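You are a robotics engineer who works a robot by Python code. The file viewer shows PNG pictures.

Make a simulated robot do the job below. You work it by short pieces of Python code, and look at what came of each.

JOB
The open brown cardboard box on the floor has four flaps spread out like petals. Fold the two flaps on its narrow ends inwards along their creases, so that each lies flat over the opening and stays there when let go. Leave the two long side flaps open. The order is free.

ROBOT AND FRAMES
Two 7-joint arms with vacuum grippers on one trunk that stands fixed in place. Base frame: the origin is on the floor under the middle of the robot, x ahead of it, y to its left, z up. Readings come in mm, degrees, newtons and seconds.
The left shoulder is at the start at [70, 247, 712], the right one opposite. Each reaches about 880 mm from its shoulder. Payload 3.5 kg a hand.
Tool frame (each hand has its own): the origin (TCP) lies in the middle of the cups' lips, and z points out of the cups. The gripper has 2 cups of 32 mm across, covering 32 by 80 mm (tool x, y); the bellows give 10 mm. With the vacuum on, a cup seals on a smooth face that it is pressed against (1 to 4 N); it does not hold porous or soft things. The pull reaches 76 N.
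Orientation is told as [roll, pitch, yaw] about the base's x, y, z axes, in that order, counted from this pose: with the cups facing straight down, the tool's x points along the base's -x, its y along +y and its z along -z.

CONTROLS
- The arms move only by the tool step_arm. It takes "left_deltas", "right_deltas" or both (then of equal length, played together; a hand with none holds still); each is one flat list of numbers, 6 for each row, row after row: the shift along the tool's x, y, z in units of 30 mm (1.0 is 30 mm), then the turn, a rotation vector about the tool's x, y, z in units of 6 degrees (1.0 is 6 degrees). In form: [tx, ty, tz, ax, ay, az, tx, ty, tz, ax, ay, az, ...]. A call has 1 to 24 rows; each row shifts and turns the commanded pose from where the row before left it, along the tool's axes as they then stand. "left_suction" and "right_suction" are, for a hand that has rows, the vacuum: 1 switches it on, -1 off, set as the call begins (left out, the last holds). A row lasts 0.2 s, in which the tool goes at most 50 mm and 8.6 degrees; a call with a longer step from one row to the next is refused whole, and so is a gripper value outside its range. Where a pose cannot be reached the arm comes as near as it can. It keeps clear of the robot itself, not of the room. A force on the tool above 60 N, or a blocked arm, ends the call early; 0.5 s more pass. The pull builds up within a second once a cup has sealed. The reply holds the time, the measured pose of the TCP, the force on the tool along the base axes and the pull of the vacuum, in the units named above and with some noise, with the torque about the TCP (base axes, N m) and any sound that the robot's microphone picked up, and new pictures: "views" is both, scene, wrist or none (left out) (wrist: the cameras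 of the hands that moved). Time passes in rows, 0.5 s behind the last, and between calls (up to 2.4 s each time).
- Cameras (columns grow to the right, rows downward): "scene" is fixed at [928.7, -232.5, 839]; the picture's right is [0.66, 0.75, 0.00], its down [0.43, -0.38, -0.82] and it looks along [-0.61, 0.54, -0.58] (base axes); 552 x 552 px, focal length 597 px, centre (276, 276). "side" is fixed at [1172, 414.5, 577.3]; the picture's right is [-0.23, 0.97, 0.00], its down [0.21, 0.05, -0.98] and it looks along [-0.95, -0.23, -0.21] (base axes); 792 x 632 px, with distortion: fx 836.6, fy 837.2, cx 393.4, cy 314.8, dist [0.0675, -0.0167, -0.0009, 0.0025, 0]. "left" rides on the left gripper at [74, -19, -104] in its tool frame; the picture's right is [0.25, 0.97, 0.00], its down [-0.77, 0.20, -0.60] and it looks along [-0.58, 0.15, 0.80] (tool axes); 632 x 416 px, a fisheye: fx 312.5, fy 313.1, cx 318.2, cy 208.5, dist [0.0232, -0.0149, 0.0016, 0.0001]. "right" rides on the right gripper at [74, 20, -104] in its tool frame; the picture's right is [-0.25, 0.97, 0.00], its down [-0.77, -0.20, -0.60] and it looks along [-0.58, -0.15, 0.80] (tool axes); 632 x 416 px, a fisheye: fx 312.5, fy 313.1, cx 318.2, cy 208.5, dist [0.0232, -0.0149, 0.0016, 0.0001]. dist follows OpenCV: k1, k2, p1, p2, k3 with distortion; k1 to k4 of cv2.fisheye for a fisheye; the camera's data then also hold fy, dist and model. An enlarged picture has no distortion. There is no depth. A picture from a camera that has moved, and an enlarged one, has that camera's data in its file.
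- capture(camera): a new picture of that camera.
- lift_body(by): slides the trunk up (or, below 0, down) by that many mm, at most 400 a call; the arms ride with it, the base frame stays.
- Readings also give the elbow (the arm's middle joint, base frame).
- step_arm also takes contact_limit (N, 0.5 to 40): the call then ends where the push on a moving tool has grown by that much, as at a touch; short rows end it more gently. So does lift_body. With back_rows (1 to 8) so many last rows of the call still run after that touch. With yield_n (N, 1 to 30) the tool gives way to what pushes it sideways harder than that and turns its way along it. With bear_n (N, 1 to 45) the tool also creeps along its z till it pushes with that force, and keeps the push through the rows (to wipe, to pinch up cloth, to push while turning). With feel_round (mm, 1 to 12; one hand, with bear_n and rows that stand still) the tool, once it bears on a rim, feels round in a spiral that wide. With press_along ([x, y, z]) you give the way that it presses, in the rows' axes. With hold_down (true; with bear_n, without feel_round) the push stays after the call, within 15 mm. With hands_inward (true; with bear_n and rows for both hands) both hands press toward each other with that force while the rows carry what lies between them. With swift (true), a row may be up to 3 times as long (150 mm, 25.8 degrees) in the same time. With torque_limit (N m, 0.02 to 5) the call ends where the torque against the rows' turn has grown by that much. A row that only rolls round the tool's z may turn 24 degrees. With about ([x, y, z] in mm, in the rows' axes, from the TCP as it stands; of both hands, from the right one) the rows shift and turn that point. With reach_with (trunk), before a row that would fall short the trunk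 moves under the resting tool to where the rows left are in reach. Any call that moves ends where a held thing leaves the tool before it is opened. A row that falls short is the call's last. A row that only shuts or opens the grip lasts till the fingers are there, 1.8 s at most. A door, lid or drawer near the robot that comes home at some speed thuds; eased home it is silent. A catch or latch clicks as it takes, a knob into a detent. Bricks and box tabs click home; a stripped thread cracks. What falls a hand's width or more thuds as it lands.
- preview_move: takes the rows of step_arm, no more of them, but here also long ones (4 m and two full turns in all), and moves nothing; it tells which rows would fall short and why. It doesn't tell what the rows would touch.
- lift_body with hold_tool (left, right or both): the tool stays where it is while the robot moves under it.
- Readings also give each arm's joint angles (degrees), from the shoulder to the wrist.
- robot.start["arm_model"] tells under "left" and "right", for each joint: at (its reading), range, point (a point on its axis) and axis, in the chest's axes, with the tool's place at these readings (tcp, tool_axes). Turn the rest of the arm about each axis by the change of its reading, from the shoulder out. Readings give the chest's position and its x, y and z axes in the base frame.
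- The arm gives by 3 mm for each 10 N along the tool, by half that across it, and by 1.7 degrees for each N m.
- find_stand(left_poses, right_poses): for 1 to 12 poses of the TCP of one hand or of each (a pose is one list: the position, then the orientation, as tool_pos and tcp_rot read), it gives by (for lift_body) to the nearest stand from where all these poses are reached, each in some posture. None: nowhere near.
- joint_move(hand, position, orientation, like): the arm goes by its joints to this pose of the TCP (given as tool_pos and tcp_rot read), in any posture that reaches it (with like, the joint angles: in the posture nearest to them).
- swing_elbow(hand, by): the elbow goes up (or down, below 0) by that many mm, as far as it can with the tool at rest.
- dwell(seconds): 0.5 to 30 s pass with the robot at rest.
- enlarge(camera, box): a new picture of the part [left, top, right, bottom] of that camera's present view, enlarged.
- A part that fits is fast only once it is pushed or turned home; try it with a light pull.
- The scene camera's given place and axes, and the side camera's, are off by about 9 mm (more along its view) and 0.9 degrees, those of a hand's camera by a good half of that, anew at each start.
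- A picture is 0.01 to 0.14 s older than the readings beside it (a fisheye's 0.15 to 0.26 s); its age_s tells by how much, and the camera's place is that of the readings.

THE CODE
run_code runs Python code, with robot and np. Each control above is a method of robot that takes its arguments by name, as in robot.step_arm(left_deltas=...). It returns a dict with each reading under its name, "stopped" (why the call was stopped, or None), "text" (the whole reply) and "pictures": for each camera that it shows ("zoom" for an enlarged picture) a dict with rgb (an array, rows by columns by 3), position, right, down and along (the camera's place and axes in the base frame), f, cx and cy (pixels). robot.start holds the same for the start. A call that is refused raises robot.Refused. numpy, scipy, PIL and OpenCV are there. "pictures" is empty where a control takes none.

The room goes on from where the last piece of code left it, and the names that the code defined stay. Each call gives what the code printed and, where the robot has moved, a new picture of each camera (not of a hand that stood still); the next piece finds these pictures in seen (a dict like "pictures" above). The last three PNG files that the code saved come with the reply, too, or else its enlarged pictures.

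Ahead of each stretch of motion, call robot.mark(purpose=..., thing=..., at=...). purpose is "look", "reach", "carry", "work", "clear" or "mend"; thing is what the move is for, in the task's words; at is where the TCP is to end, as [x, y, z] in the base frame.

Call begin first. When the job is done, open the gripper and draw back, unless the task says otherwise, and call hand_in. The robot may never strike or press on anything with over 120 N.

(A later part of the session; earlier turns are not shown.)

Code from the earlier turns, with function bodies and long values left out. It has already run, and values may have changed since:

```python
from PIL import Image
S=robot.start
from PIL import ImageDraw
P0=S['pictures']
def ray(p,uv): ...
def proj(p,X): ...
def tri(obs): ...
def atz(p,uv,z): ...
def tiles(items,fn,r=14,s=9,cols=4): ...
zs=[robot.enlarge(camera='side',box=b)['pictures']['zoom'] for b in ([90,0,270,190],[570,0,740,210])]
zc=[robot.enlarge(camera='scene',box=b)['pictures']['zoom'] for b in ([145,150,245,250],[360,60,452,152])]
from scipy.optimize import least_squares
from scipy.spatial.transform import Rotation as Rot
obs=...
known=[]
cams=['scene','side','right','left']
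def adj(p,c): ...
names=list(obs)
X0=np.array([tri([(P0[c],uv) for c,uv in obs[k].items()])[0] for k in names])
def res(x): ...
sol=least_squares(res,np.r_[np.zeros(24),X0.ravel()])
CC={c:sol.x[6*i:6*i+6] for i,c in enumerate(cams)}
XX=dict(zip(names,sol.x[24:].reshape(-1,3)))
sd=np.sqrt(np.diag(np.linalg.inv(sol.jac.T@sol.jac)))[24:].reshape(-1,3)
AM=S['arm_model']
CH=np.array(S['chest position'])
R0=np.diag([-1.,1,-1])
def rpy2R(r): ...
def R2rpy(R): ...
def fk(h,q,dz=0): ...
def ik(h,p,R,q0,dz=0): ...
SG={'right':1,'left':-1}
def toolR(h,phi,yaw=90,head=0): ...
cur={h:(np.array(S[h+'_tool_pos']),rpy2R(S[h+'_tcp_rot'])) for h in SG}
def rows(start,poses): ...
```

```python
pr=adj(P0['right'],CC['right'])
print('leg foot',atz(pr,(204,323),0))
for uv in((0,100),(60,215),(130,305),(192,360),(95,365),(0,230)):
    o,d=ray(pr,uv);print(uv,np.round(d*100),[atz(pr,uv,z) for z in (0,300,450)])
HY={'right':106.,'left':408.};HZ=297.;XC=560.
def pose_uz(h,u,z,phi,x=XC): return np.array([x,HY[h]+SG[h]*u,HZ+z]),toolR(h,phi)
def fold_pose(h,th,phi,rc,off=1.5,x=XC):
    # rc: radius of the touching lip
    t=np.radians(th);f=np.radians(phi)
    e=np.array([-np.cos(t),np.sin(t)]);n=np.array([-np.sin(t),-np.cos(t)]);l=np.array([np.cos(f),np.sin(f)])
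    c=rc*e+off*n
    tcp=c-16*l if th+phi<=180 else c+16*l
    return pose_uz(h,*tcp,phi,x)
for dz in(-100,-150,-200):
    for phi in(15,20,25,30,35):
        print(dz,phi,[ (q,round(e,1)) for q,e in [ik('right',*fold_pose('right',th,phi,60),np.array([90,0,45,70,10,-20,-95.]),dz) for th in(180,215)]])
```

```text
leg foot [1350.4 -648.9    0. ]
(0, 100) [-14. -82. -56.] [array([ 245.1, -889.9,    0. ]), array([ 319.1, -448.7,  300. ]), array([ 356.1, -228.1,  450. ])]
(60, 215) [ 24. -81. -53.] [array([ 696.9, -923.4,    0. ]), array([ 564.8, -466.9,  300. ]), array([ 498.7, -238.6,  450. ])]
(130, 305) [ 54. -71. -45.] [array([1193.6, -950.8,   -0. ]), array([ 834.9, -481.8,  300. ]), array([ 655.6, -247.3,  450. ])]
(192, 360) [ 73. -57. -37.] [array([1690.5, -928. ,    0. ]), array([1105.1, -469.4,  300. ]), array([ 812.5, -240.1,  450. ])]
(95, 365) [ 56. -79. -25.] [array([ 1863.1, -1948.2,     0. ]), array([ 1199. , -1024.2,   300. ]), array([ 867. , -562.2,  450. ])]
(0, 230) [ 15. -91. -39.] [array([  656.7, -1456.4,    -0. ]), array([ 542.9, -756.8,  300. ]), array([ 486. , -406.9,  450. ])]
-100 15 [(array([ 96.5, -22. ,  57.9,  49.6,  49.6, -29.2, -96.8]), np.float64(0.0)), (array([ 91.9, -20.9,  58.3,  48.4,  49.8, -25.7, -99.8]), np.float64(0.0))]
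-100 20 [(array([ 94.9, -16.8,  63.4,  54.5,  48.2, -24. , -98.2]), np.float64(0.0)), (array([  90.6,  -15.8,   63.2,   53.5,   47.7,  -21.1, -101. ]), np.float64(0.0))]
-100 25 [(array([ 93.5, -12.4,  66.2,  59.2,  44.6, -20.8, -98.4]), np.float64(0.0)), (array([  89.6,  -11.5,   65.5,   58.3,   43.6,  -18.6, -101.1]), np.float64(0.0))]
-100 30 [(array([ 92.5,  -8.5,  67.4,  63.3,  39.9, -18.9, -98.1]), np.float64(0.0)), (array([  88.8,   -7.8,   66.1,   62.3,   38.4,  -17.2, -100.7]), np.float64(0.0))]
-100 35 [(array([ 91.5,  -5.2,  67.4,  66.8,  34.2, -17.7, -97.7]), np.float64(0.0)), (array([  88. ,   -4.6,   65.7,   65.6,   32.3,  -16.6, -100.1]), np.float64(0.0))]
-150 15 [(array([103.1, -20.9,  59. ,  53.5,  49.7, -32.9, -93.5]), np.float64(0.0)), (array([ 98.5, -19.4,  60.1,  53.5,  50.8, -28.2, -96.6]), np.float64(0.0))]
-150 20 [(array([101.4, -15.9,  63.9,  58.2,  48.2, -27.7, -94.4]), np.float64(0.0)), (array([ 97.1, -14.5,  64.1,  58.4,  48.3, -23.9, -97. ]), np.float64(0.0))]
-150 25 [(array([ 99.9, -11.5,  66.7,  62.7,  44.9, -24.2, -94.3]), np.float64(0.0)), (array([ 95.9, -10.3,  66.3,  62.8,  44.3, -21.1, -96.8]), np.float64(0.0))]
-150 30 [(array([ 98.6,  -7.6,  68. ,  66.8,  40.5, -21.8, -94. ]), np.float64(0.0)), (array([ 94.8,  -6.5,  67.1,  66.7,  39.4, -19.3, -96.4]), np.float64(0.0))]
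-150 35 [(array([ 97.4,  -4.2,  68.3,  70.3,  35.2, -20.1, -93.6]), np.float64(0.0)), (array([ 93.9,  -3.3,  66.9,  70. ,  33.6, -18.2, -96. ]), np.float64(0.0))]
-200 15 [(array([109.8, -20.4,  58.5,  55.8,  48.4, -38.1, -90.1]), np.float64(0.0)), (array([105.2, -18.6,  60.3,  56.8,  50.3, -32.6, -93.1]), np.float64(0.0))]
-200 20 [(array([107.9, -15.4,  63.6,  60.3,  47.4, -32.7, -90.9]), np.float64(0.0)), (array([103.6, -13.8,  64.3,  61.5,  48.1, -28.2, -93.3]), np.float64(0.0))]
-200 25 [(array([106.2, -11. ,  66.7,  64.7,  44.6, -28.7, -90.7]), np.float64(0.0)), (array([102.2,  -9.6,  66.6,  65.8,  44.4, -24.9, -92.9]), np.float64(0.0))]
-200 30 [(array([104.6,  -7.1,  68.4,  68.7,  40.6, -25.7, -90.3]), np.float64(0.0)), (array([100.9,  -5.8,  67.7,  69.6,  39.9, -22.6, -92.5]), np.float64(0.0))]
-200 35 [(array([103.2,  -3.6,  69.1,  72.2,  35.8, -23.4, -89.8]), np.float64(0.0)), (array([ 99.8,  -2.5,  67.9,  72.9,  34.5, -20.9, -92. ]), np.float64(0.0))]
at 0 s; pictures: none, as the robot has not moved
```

```python
from scipy.interpolate import CubicSpline, PchipInterpolator
from scipy.spatial.transform import Slerp
PH0=55.
def approach(h,start,n=17):
    p0,Ra=start
    f=np.radians(PH0);l=np.array([np.cos(f),np.sin(f)])
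    W=[p0]+[pose_uz(h,*(np.array(c)-16*l),PH0,x)[0] for c,x in(((-122,55),p0[0]+.6*(XC-p0[0])),((-127,-3),XC-8),((-105,-26),XC),((-80,-24),XC))]
    W=np.array(W);s=np.r_[0,np.cumsum(np.linalg.norm(np.diff(W,axis=0),axis=1))];s/=s[-1]
    cs=CubicSpline(s,W,bc_type='natural');sl=Slerp([0,1],Rot.from_matrix([Ra,toolR(h,PH0)]))
    v=np.minimum(1,np.minimum(np.arange(1,n+1)/2.5,np.arange(n,0,-1)/2.5));tt=np.cumsum(v)/v.sum()
    w=np.r_[.55,np.ones(12),.6,.25,np.zeros(n-15)];rr=np.clip(np.cumsum(w)/w.sum(),0,1)
    return [(cs(t),sl(r).as_matrix()) for t,r in zip(tt,rr)]
PHE={'right':24.,'left':10.}
def phi_of(h,th): return float(np.interp(th,[20,180],[PH0,PHE[h]]))
def arc_pose(h,th):
    phi=phi_of(h,th)
    rc=np.interp(th,[60,150],[80,88]) if th+phi<=180 else np.interp(th,[165,200],[56,60])
    return fold_pose(h,th,phi,rc)
def toolpts(h):
    a=np.linspace(0,2*np.pi,24);c,s=np.cos(a),np.sin(a);L=[]
    def ring(x,y,z,r): L.append(np.c_[x+r*c,y+r*s,z+0*c])
    for y in(-24,24):
        ring(0,y,0,16);ring(0,y,-8,13);ring(0,y,-15,12);ring(0,y,-25,12)
    for z,r in((-35,8),(-50,9),(-60,27),(-80,27),(-105,34),(-135,36),(-190,45)):ring(0,0,z,r)
    for z in(-58,-97):ring(-38,0,z,20)
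    for z in(-95,-125):ring(80,20*SG[h],z,17)
    return np.vstack(L)
def draw(paths,fn,flaps=()):
    im=Image.new('RGB',(1500,700),'white');d=ImageDraw.Draw(im)
    T=lambda y,z:((y+210)*1.6,(600-z)*1.6)
    for h,ps in paths:
        for p,R in ps:
            for q in toolpts(h)@R.T+p: d.point(T(q[1],q[2]),fill='blue')
        d.line([T(p[1],p[2]) for p,R in ps],fill='green')
    for h in SG:
        d.line([T(HY[h],HZ),T(HY[h],0)],fill='brown',width=3)
        for th in flaps:
            t=np.radians(th);d.line([T(HY[h],HZ),T(HY[h]-SG[h]*102*np.cos(t),HZ+102*np.sin(t))],fill='red',width=3)
    im.save(fn)
DZ=-140
ap={h:approach(h,(cur[h][0]+[0,0,DZ],cur[h][1])) for h in SG}
draw(list(ap.items()),'p1.png',[0])
ths=[0,45,90,135,180,215]
draw([(h,[arc_pose(h,t) for t in ths]) for h in SG],'p2.png',ths)
for h in SG:
    r=np.array(rows((cur[h][0]+[0,0,DZ],cur[h][1]),ap[h])).reshape(-1,6)
    print(np.linalg.norm(r[:,:3],axis=1)*30,np.linalg.norm(r[:,3:],axis=1)*6)
    q=np.array(AM[h]['at'])
    for p,R in ap[h][::2]+[arc_pose(h,t) for t in range(0,221,20)]:
        q,e=ik(h,p,R,q,DZ);print(h,p,q,round(e,1))
```

```text
[ 6.5 12.9 16.1 16.  15.8 15.6 15.5 15.6 15.8 16.  16.  16.1 16.7 16.3 14.7 12.7  6.7] [4.2 7.6 7.6 7.6 7.6 7.6 7.6 7.6 7.6 7.6 7.6 7.6 7.6 4.6 1.9 0.  0. ]
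right [485.   51.5 411.3] [125.8  -4.7  61.5  93.2  54.3 -31.9   6.7] 0.0
right [495.9  29.1 396.3] [123.    4.2  62.2 101.9  50.  -18.9  -5.1] 0.0
right [507.9   6.  378.2] [118.8  13.4  61.7 107.9  44.5  -8.4 -21.4] 0.0
right [520.  -13.6 357.3] [113.   22.4  61.2 110.4  37.3  -2.2 -41.8] 0.0
right [532.  -28.2 332.3] [106.7  29.3  59.7 109.   27.5  -2.4 -64.1] 0.0
right [543.8 -34.5 303.3] [101.2  31.8  56.  103.7  15.7  -8.8 -84. ] 0.0
right [554.5 -26.5 273.7] [ 97.3  28.6  49.5  94.9   1.6 -19.1 -97.6] 0.0
right [560.4  -2.3 257. ] [ 95.3  22.8  45.1  88.4  -7.  -23.1 -99.3] 0.0
right [560.   16.8 259.9] [ 96.1  19.8  43.9  87.9  -9.  -21.7 -96.6] 0.0
right [560.   16.8 282.4] [ 99.3  20.1  43.1  89.9  -9.3 -21.7 -94.5] 0.0
right [560.   21.1 309.8] [102.6  20.4  43.8  91.9  -8.3 -21.9 -92.4] 0.0
right [560.   33.7 334.8] [106.4  18.8  46.3  93.1  -2.1 -21.6 -89.8] 0.0
right [560.   53.8 353.8] [108.1  16.4  51.   92.5   5.9 -21.8 -88. ] 0.0
right [560.   78.7 366.3] [108.   13.2  56.8  90.1  15.1 -22.1 -87.5] 0.0
right [560.  106.7 369.4] [106.4   8.9  62.8  85.8  24.7 -22.1 -88.4] 0.0
right [560.  134.4 362.3] [103.8   3.6  67.5  79.9  33.5 -21.9 -90.5] 0.0
right [560.  158.2 345.7] [101.2  -2.3  70.   73.   40.3 -21.6 -93.1] 0.0
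right [560.  172.3 325. ] [ 99.2  -7.4  70.   66.6  44.9 -21.8 -95.5] 0.0
right [560.  178.3 305. ] [ 97.8 -11.8  68.6  61.1  48.2 -22.6 -97.2] 0.0
right [560.  177.5 284.4] [ 95.1 -12.   68.7  59.8  48.2 -20.9 -99.1] 0.0
right [560.  167.5 266.1] [  93.   -10.5   68.8   60.7   48.   -18.9 -100.6] 0.0
[ 6.7 13.3 16.6 16.4 16.3 16.2 16.2 16.4 16.7 16.8 16.7 16.6 17.2 17.1 15.3 13.1  7. ] [4.2 7.6 7.6 7.6 7.6 7.6 7.6 7.6 7.6 7.6 7.6 7.6 7.6 4.6 1.9 0.  0. ]
left [439.4 466.6 391.2] [140.7   5.  -43.  113.6 -28.9 -29.3 -26.1] 0.0
left [457.  488.4 380.7] [135.   10.2 -49.8 106.6 -45.  -27.8 -36.1] 0.0
left [476.8 510.8 367.5] [133.6  21.5 -46.8  96.8 -49.5 -31.9 -47.3] 0.0
left [497.2 529.9 351.1] [132.   34.9 -37.6  84.6 -49.1 -41.3 -58.2] 0.0
left [518.5 543.9 330.1] [125.1  48.5 -20.3  69.6 -45.7 -55.5 -68.9] 0.0
left [539.  549.5 304.3] [105.4  57.7  11.2  51.8 -38.9 -73.9 -81.9] 0.0
left [554.2 541.4 275.5] [  83.6   55.    42.5   34.5  -18.2  -91.1 -109.1] 0.0
left [560.3 517.  257. ] [  78.3   51.4   48.2   30.6  -13.7  -94.1 -117.7] 0.0
left [560.  497.2 259.9] [  82.4   53.3   43.4   39.1  -21.2  -88.5 -110.7] 0.0
left [560.  497.2 282.4] [  87.1   54.7   39.9   42.5  -23.9  -88.1 -107.2] 0.0
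left [560.  492.9 309.8] [  93.7   55.9   34.9   47.2  -26.7  -86.9 -103.2] 0.0
left [560.  480.7 335.1] [107.3  53.3  16.4  55.7 -35.7 -79.1 -95.7] 0.0
left [560.  460.9 354.5] [118.2  47.    0.3  64.4 -40.5 -70.4 -92.3] 0.0
left [560.  436.3 367.4] [125.   38.8 -10.6  72.6 -42.  -62.  -91.5] 0.0
left [560.  408.5 370.9] [128.2  29.9 -17.5  79.8 -42.4 -54.1 -91. ] 0.0
left [560.  380.9 364.4] [129.   21.2 -21.4  85.6 -41.7 -46.8 -90.5] 0.0
left [560.  357.1 348.3] [128.5  14.3 -22.1  90.1 -37.9 -40.6 -91. ] 0.0
left [560.  341.2 324.2] [127.7  10.8 -18.6  93.3 -28.8 -36.  -93.5] 0.0
left [560.  334.5 301.3] [126.7  10.4 -12.5  95.1 -16.2 -32.8 -97.3] 0.0
left [560.  335.3 280.7] [124.5  12.7  -9.3  94.3 -12.  -31.4 -99.7] 0.0
left [560.  345.3 262.4] [ 121.9   14.2   -9.1   92.7  -11.6  -30.5 -101.1] 0.0
at 0 s; pictures: p1.png, p2.png
```

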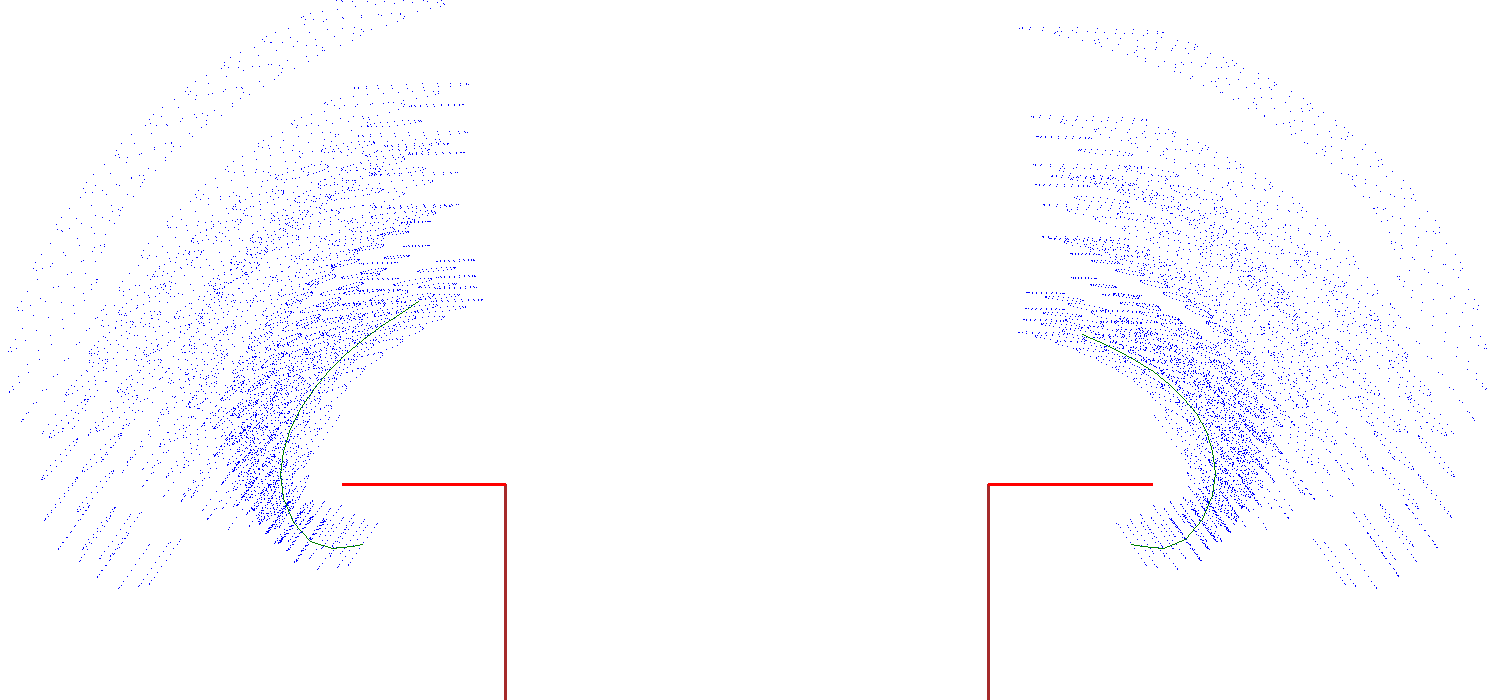

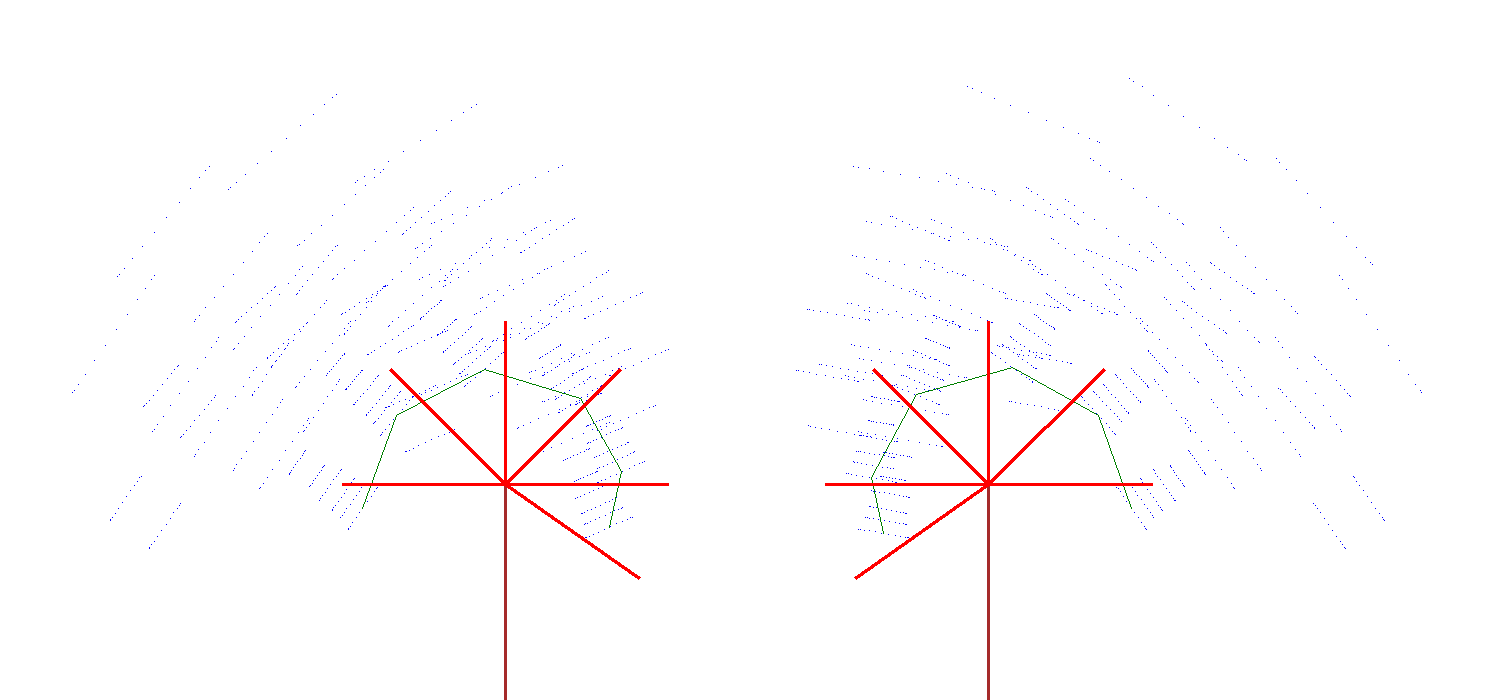

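```python
robot.mark(purpose='reach',thing='narrow end flaps of the box',at=[482.6,56.5,404.6])
r=robot.lift_body(by=-150);print(r['text'])
def meas(r): return {h:(np.array(r[h+'_tool_pos']),rpy2R(r[h+'_tcp_rot'])) for h in SG}
cur=meas(r)
ap={h:approach(h,cur[h]) for h in SG}
print(robot.preview_move(**{h+'_deltas':rows(cur[h],ap[h]+[arc_pose(h,t) for t in(20,55,90,125,155,185,215)]) for h in SG})['text'])
```

```text
clock: 2.4
left_tool_pos: [436.2, 461.4, 383.5]
left_tcp_rot: [0.1, 0.0, 0.0]
left_wrist_force: [0.2, -0.1, -0.5]
left_ft_torque: [0.02, -0.02, 0.0]
left_pull: 0.0
left_joint angles: [149.8, 15.4, -27.1, 114.9, -1.7, -31.5, -29.9]
left_elbow: [264.8, 353.5, 840.7]
right_tool_pos: [484.3, 56.7, 405.8]
right_tcp_rot: [0.1, -0.1, 0.0]
right_wrist_force: [-0.1, -0.1, 0.0]
right_ft_torque: [0.01, 0.01, 0.02]
right_pull: 0.1
right_joint angles: [128.4, -7.9, 57.8, 91.0, 51.1, -37.3, 11.0]
right_elbow: [354.0, -169.9, 769.2]
trunk travel left (down, up): [-58.0, 782.0]
chest position: [0.6, 0.2, 560.2]
chest axes: [[1.0, 0.0, -0.0003], [0.0, 1.0, -0.0003], [0.0003, 0.0003, 1.0]]
every row is in reach
at 2 s; pictures: scene, right, left, side
```

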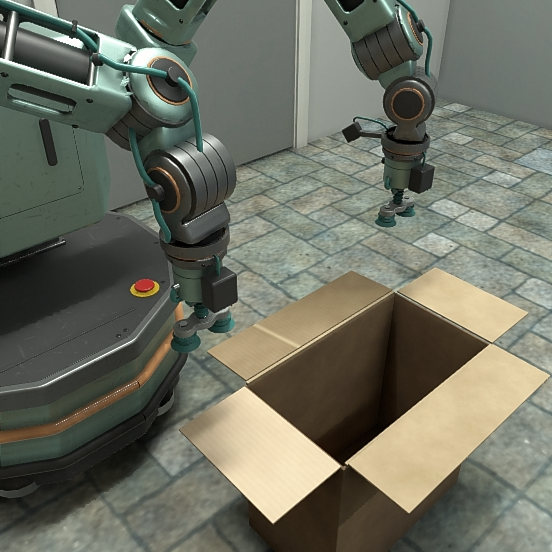

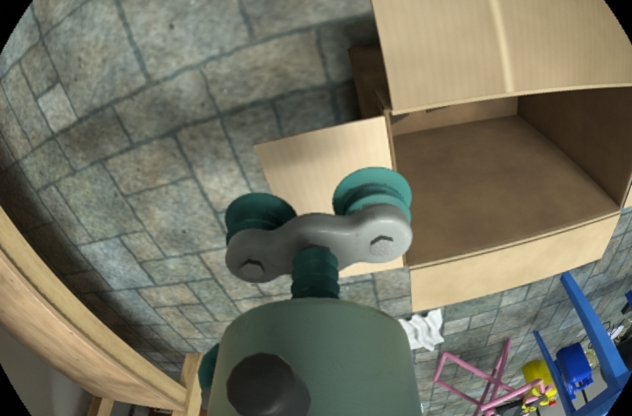

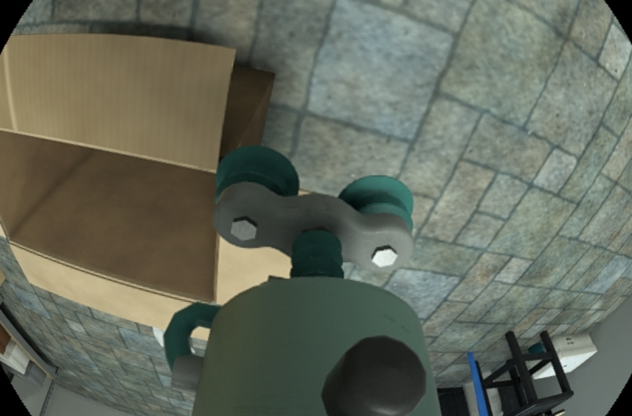

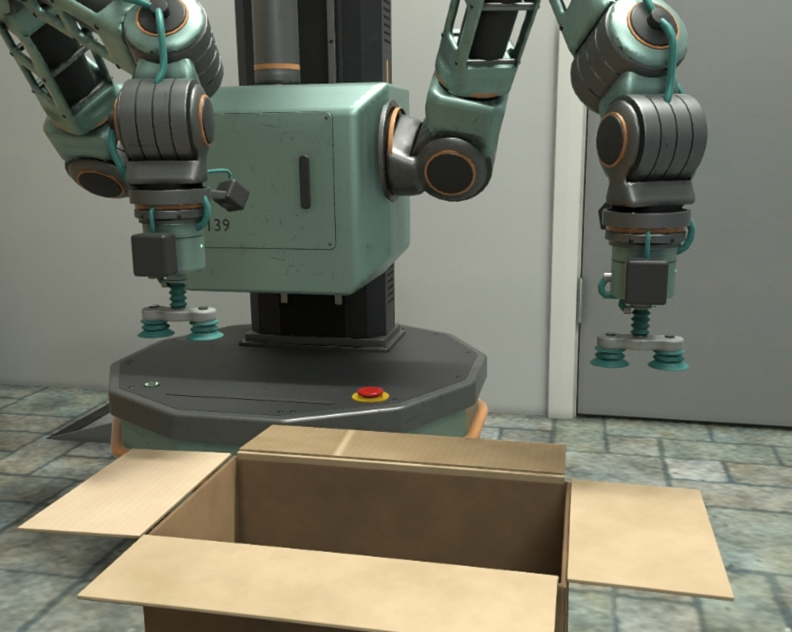

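```python
print(proj(adj(seen['right'],CC['right']),[XX['Rtn'],XX['Rhn']]),proj(adj(seen['left'],CC['left']),[XX['Ntl']]))
def go(paths,**kw):
    r=robot.step_arm(**{h+'_deltas':rows(cur[h],ps) for h,ps in paths.items()},**kw)
    m=meas(r)
    for h,ps in paths.items():
        print(h,'err',m[h][0]-ps[-1][0],np.degrees(Rot.from_matrix(m[h][1]@ps[-1][1].T).as_rotvec()))
        cur[h]=m[h] if r['stopped'] else ps[-1]
    print(r['text']);return r
robot.mark(purpose='reach',thing='narrow end flaps of the box',at=[float(a) for a in ap['right'][-1][0]])
r=go(ap)
```

```text
[[252.3 145.8]
 [384.4 116.2]] [[237.2  49.8]]
right err [-1.4 -0.4 -2.5] [-0.1  0.2  0. ]
left err [-0.7  0.7 -1.1] [-0.3 -0.2 -0.1]
clock: 6.2
left_tool_pos: [559.3, 497.9, 258.8]
left_tcp_rot: [0.3, -55.3, -90.3]
left_wrist_force: [0.7, 0.2, 0.2]
left_ft_torque: [0.01, -0.01, -0.01]
left_pull: 0.1
left_joint angles: [81.1, 53.6, 44.9, 37.6, -31.2, -90.0, -101.3]
left_elbow: [292.9, 522.3, 505.9]
right_tool_pos: [558.6, 16.4, 257.4]
right_tcp_rot: [0.4, -54.9, 89.7]
right_wrist_force: [-0.1, -0.2, -0.2]
right_ft_torque: [0.01, -0.02, 0.01]
right_pull: 0.1
right_joint angles: [98.1, 19.2, 41.2, 88.7, -11.5, -21.5, -94.4]
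right_elbow: [414.8, -347.2, 587.7]
left joints allow a turn about the tool's z of: [90.0, -350.0]
right joints allow a turn about the tool's z of: [310.0, -110.0]
trunk travel left (down, up): [-58.0, 782.0]
chest position: [-0.4, 1.2, 562.0]
chest axes: [[1.0, 0.0, -0.0002], [0.0, 1.0, -0.0002], [0.0002, 0.0002, 1.0]]
at 6 s; pictures: scene, right, left, side
```

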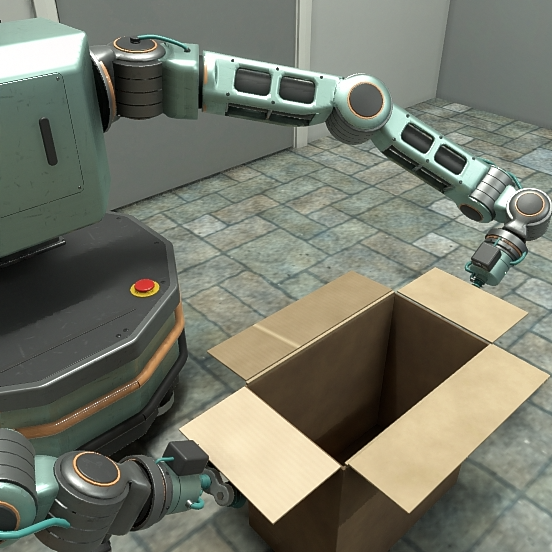

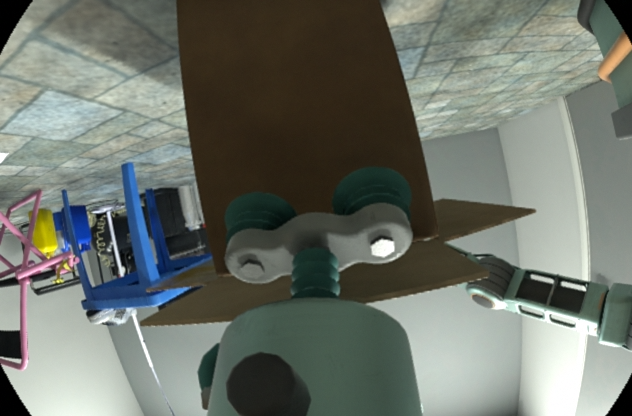

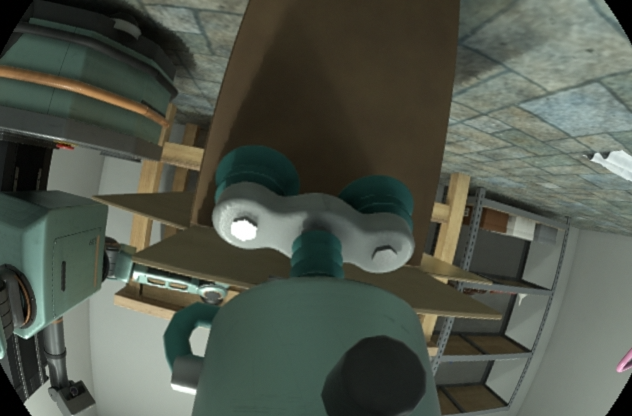

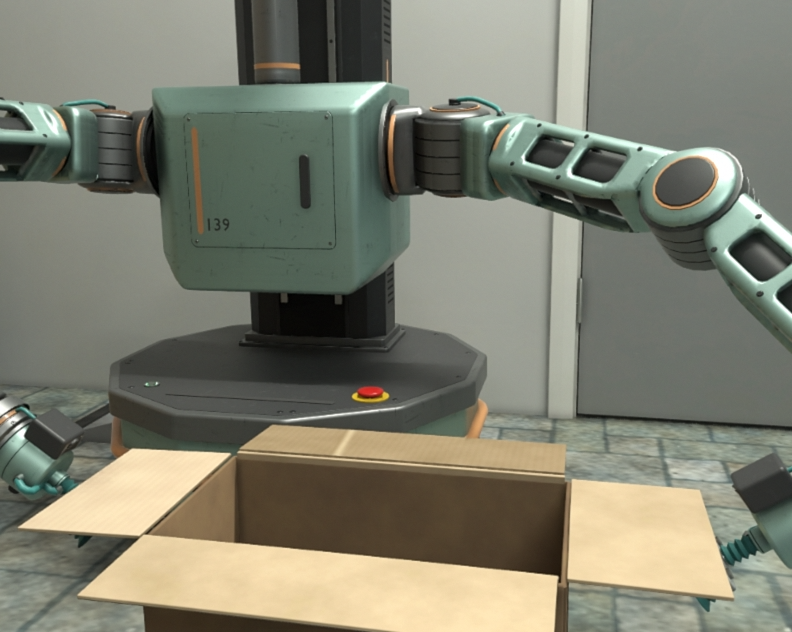

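```python
robot.mark(purpose='work',thing='fold the two narrow end flaps inwards',at=[float(a) for a in arc_pose('right',180)[0]])
ths=[-13,-7,-1,5,12,19,27,35,43,51,59,67,75,81,85]
r=go({h:[arc_pose(h,t) for t in ths] for h in SG})
def flap(h,th,L=102,x0=492.3,x1=656,off=0):
    t=np.radians(th);e=np.array([0,-SG[h]*np.cos(t),np.sin(t)]);n=np.array([0,-SG[h]*np.sin(t),-np.cos(t)])
    a=np.array([x0,HY[h],HZ])+off*n;b=np.array([x1,HY[h],HZ])+off*n
    return np.array([a,a+L*e,b+L*e,b])
def overlay(cam,box,angs,fn):
    z=robot.enlarge(camera=cam,box=box)['pictures']['zoom'];p=adj(z,CC[cam])
    im=Image.fromarray(z['rgb']).resize((z['rgb'].shape[1]*2,z['rgb'].shape[0]*2),Image.BICUBIC);d=ImageDraw.Draw(im)
    for h,th in angs:
        uv=proj(p,flap(h,th))*2;d.line([tuple(a) for a in uv],fill='red')
    for k in('Ntr','Ntl','Ftr','Ftl'):
        u,v=proj(p,XX[k])[0]*2;d.ellipse([u-4,v-4,u+4,v+4],outline='blue')
    im.save(fn);return p
overlay('side',[60,230,660,632],[(h,85) for h in SG],'o1.png');
```

```text
right err [-1.4 -1.3 -1. ] [ 0.3  0.1 -0. ]
left err [-0.7  0.7  0.7] [-0.4  0.1  0.1]
clock: 9.5
left_tool_pos: [559.3, 430.2, 369.9]
left_tcp_rot: [-0.1, -37.1, -89.8]
left_wrist_force: [-0.1, 0.1, -0.1]
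left_ft_torque: [-0.01, 0.01, -0.01]
left_pull: 0.0
left_joint angles: [126.2, 35.5, -15.0, 73.5, -48.3, -59.8, -86.6]
left_elbow: [320.5, 460.7, 708.0]
right_tool_pos: [558.6, 84.2, 367.0]
right_tcp_rot: [0.1, -42.7, 89.9]
right_wrist_force: [1.0, -0.2, -0.1]
right_ft_torque: [0.01, -0.01, 0.03]
right_pull: 0.0
right_joint angles: [114.8, 8.1, 46.3, 90.4, 3.2, -23.2, -78.8]
right_elbow: [401.3, -277.0, 690.8]
left joints allow a turn about the tool's z of: [100.0, -340.0]
right joints allow a turn about the tool's z of: [290.0, -120.0]
trunk travel left (down, up): [-58.0, 782.0]
chest position: [-0.4, 1.2, 562.0]
chest axes: [[1.0, 0.0001, -0.0002], [-0.0001, 1.0, -0.0002], [0.0002, 0.0002, 1.0]]
at 10 s; pictures: scene, right, left, side, o1.png
```

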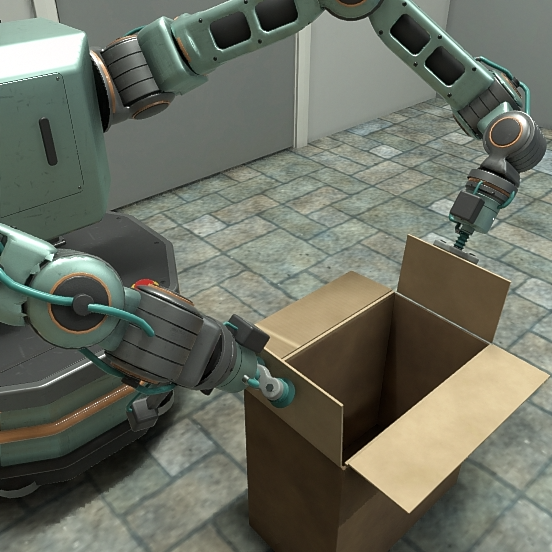

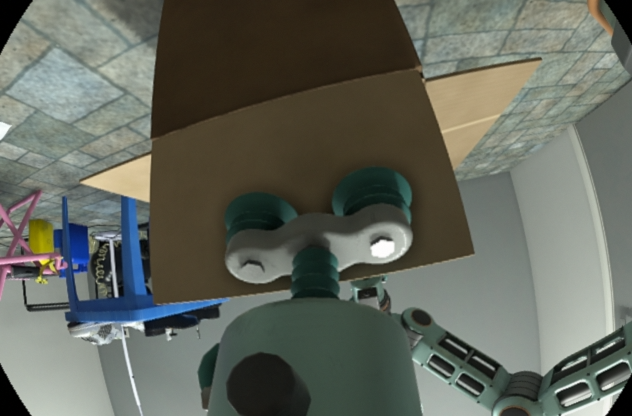

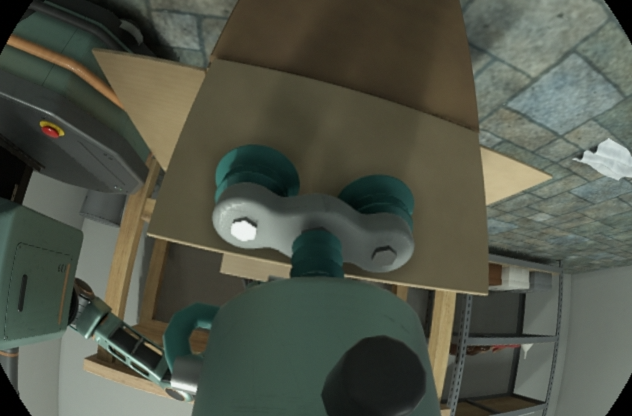

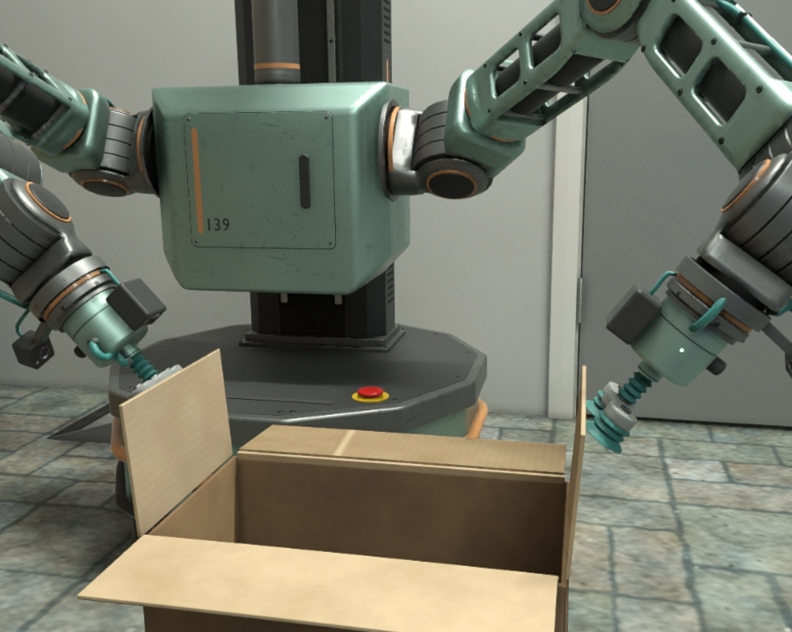

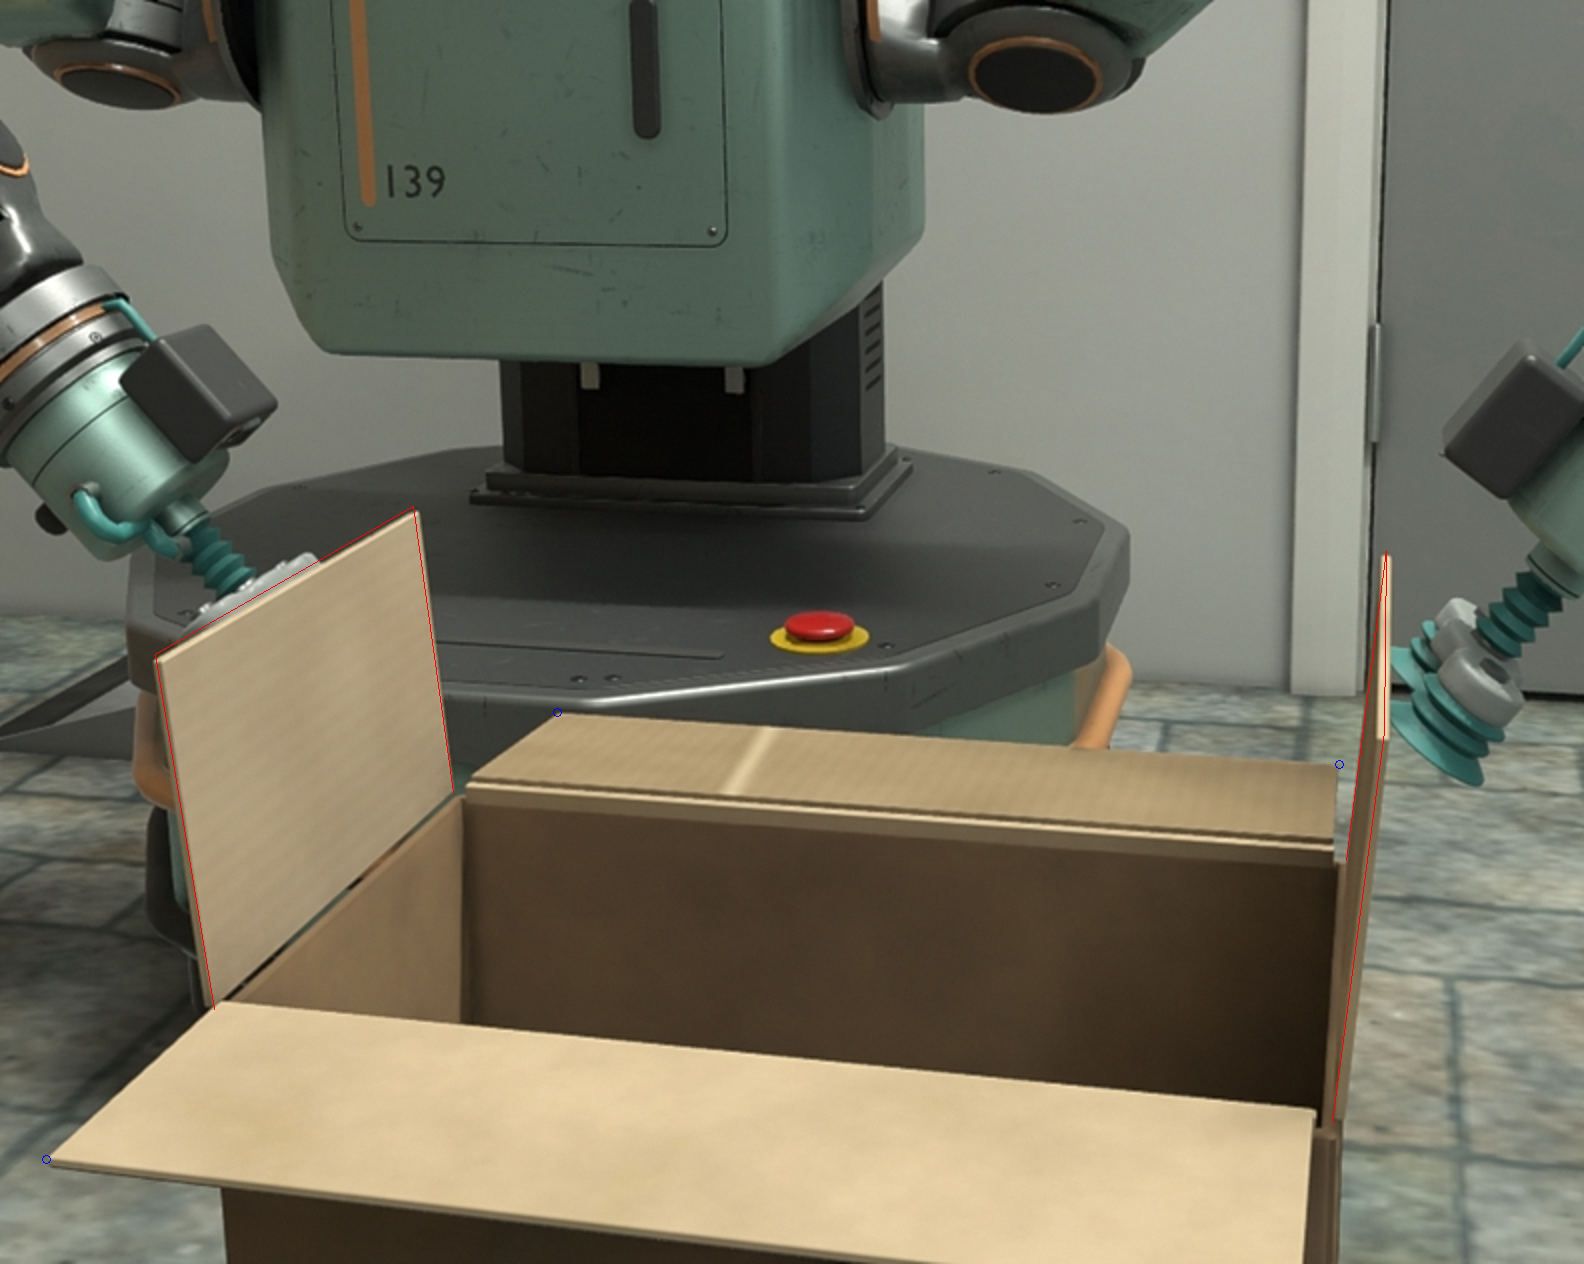

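```python
ths=[90,98,107,116,125,134,143,151,159,166,172,176,179]
r=go({h:[arc_pose(h,t) for t in ths] for h in SG})
overlay('side',[100,280,620,632],[(h,180) for h in SG],'o1.png');
```

```text
right err [-0.1 -0.4 -2.3] [-0.1  0.1 -0.2]
left err [-1.1  0.9 -0.7] [-0.3 -0.3 -0.1]
clock: 12.6
left_tool_pos: [558.9, 335.6, 301.7]
left_tcp_rot: [0.3, -10.6, -90.2]
left_wrist_force: [1.5, 0.8, -1.0]
left_ft_torque: [0.03, 0.02, -0.02]
left_pull: 0.1
left_joint angles: [125.1, 3.2, -23.7, 94.3, -32.8, -31.4, -89.5]
left_elbow: [375.9, 281.5, 742.6]
right_tool_pos: [559.9, 177.8, 303.8]
right_tcp_rot: [0.1, -24.1, 89.8]
right_wrist_force: [0.3, 0.6, 1.0]
right_ft_torque: [-0.02, 0.02, -0.01]
right_pull: 0.1
right_joint angles: [110.6, -16.5, 43.7, 68.3, 16.4, -32.0, -72.0]
right_elbow: [391.5, -124.2, 656.7]
left joints allow a turn about the tool's z of: [100.0, -300.0]
right joints allow a turn about the tool's z of: [300.0, -50.0]
trunk travel left (down, up): [-58.0, 782.0]
chest position: [0.6, 0.7, 561.6]
chest axes: [[1.0, 0.0, 0.0], [0.0, 1.0, 0.0], [0.0, 0.0, 1.0]]
heard: thud
at 13 s; pictures: scene, right, left, side, o1.png
```

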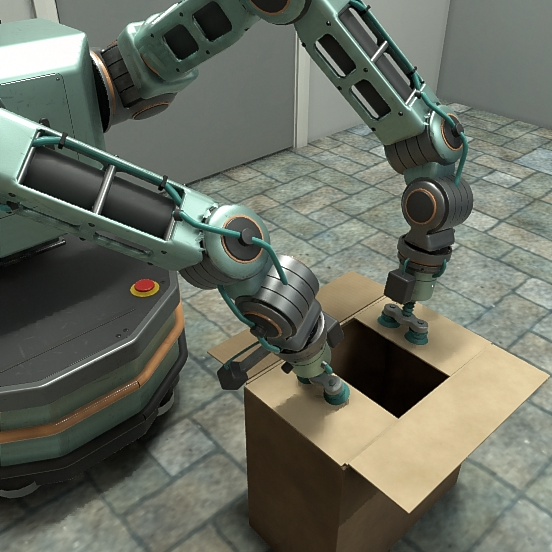

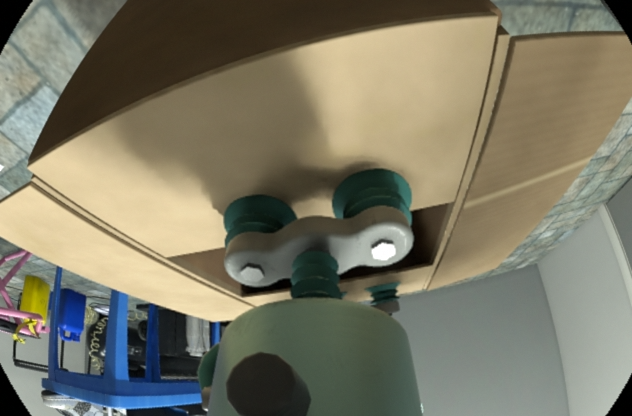

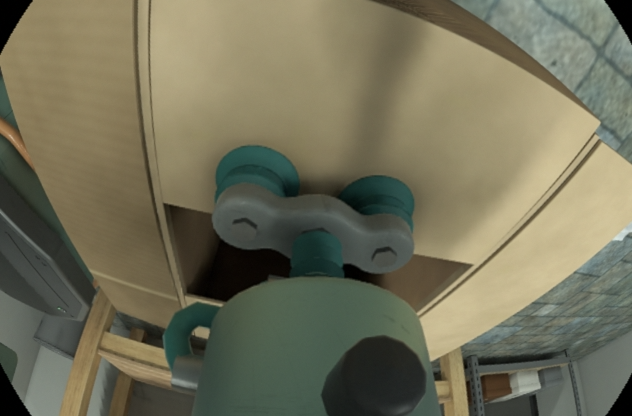

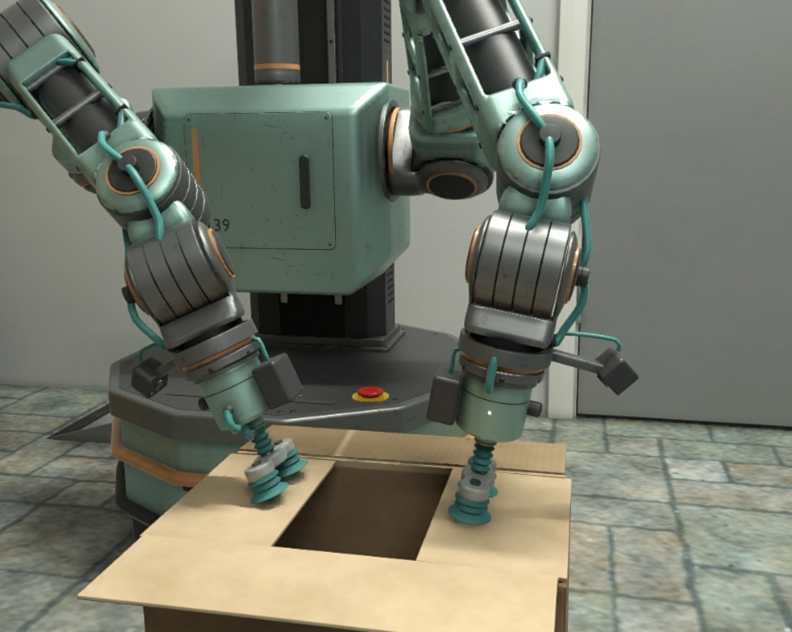

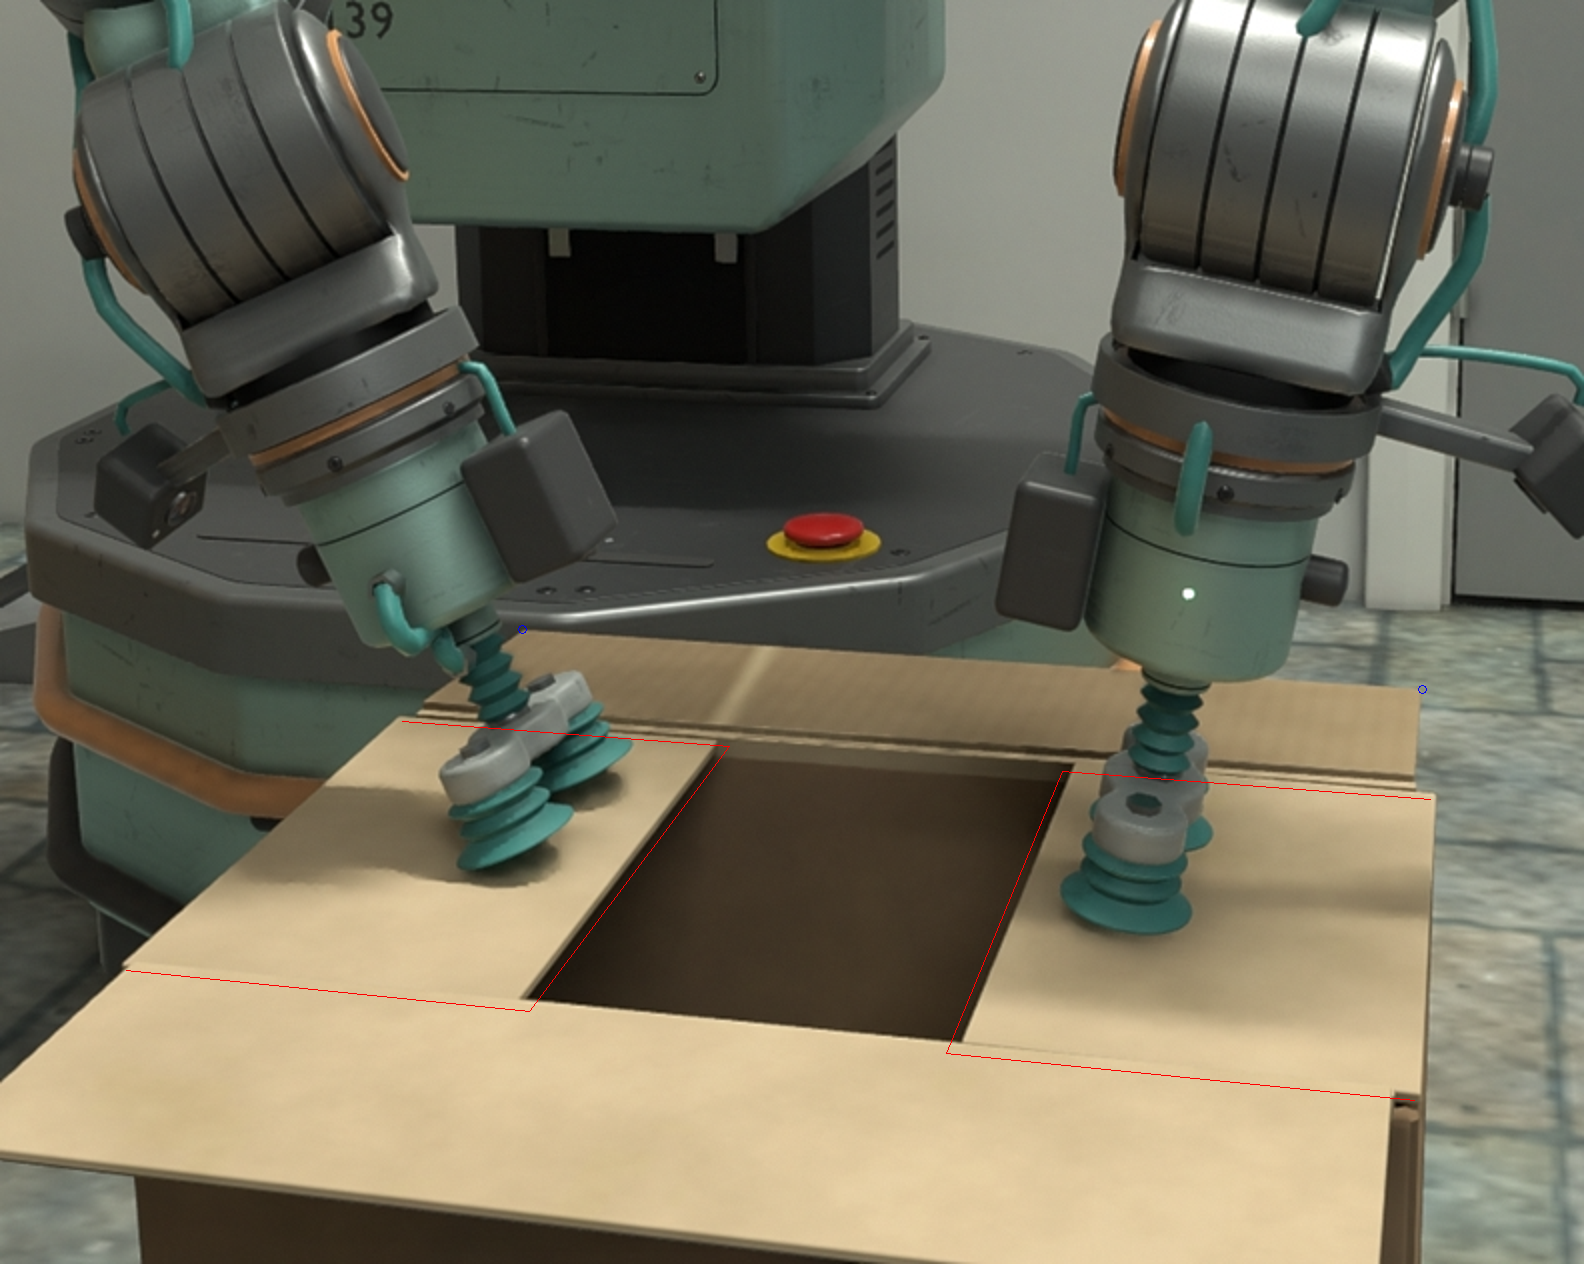

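```python
base={h:cur[h] for h in SG}
DIR={'right':np.array([-.15,-.4,1.]),'left':np.array([-.15,.2,1.])}
def up(h,d): return base[h][0]+DIR[h]*d,base[h][1]
robot.mark(purpose='clear',thing='narrow end flaps of the box',at=[float(a) for a in up('right',140)[0]])
r=go({h:[up(h,d) for d in(5,15,27,35)] for h in SG})
overlay('side',[100,280,620,632],[(h,180) for h in SG],'o1.png');
overlay('scene',[220,250,520,550],[(h,180) for h in SG],'o2.png');
```

```text
right err [-0.4 -1.5 -2.3] [-0.1  0.1 -0.2]
left err [-0.8  0.7 -2.8] [-0.3 -0.3 -0.1]
clock: 13.9
left_tool_pos: [554.0, 342.4, 334.6]
left_tcp_rot: [0.3, -10.6, -90.2]
left_wrist_force: [0.0, -0.1, 0.3]
left_ft_torque: [0.0, 0.0, -0.01]
left_pull: 0.1
left_joint angles: [129.6, 3.1, -25.2, 96.1, -33.8, -34.2, -89.8]
left_elbow: [358.9, 278.3, 764.6]
right_tool_pos: [554.4, 162.7, 338.8]
right_tcp_rot: [0.1, -24.1, 89.8]
right_wrist_force: [0.2, 0.4, -0.3]
right_ft_torque: [-0.04, -0.02, 0.04]
right_pull: 0.1
right_joint angles: [115.7, -13.5, 45.3, 73.5, 16.5, -32.6, -70.9]
right_elbow: [388.4, -144.2, 689.8]
left joints allow a turn about the tool's z of: [100.0, -300.0]
right joints allow a turn about the tool's z of: [290.0, -70.0]
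trunk travel left (down, up): [-58.0, 782.0]
chest position: [0.8, 0.8, 561.5]
chest axes: [[1.0, 0.0, -0.0003], [0.0, 1.0, -0.0001], [0.0003, 0.0001, 1.0]]
at 14 s; pictures: scene, right, left, side, o1.png, o2.png
```

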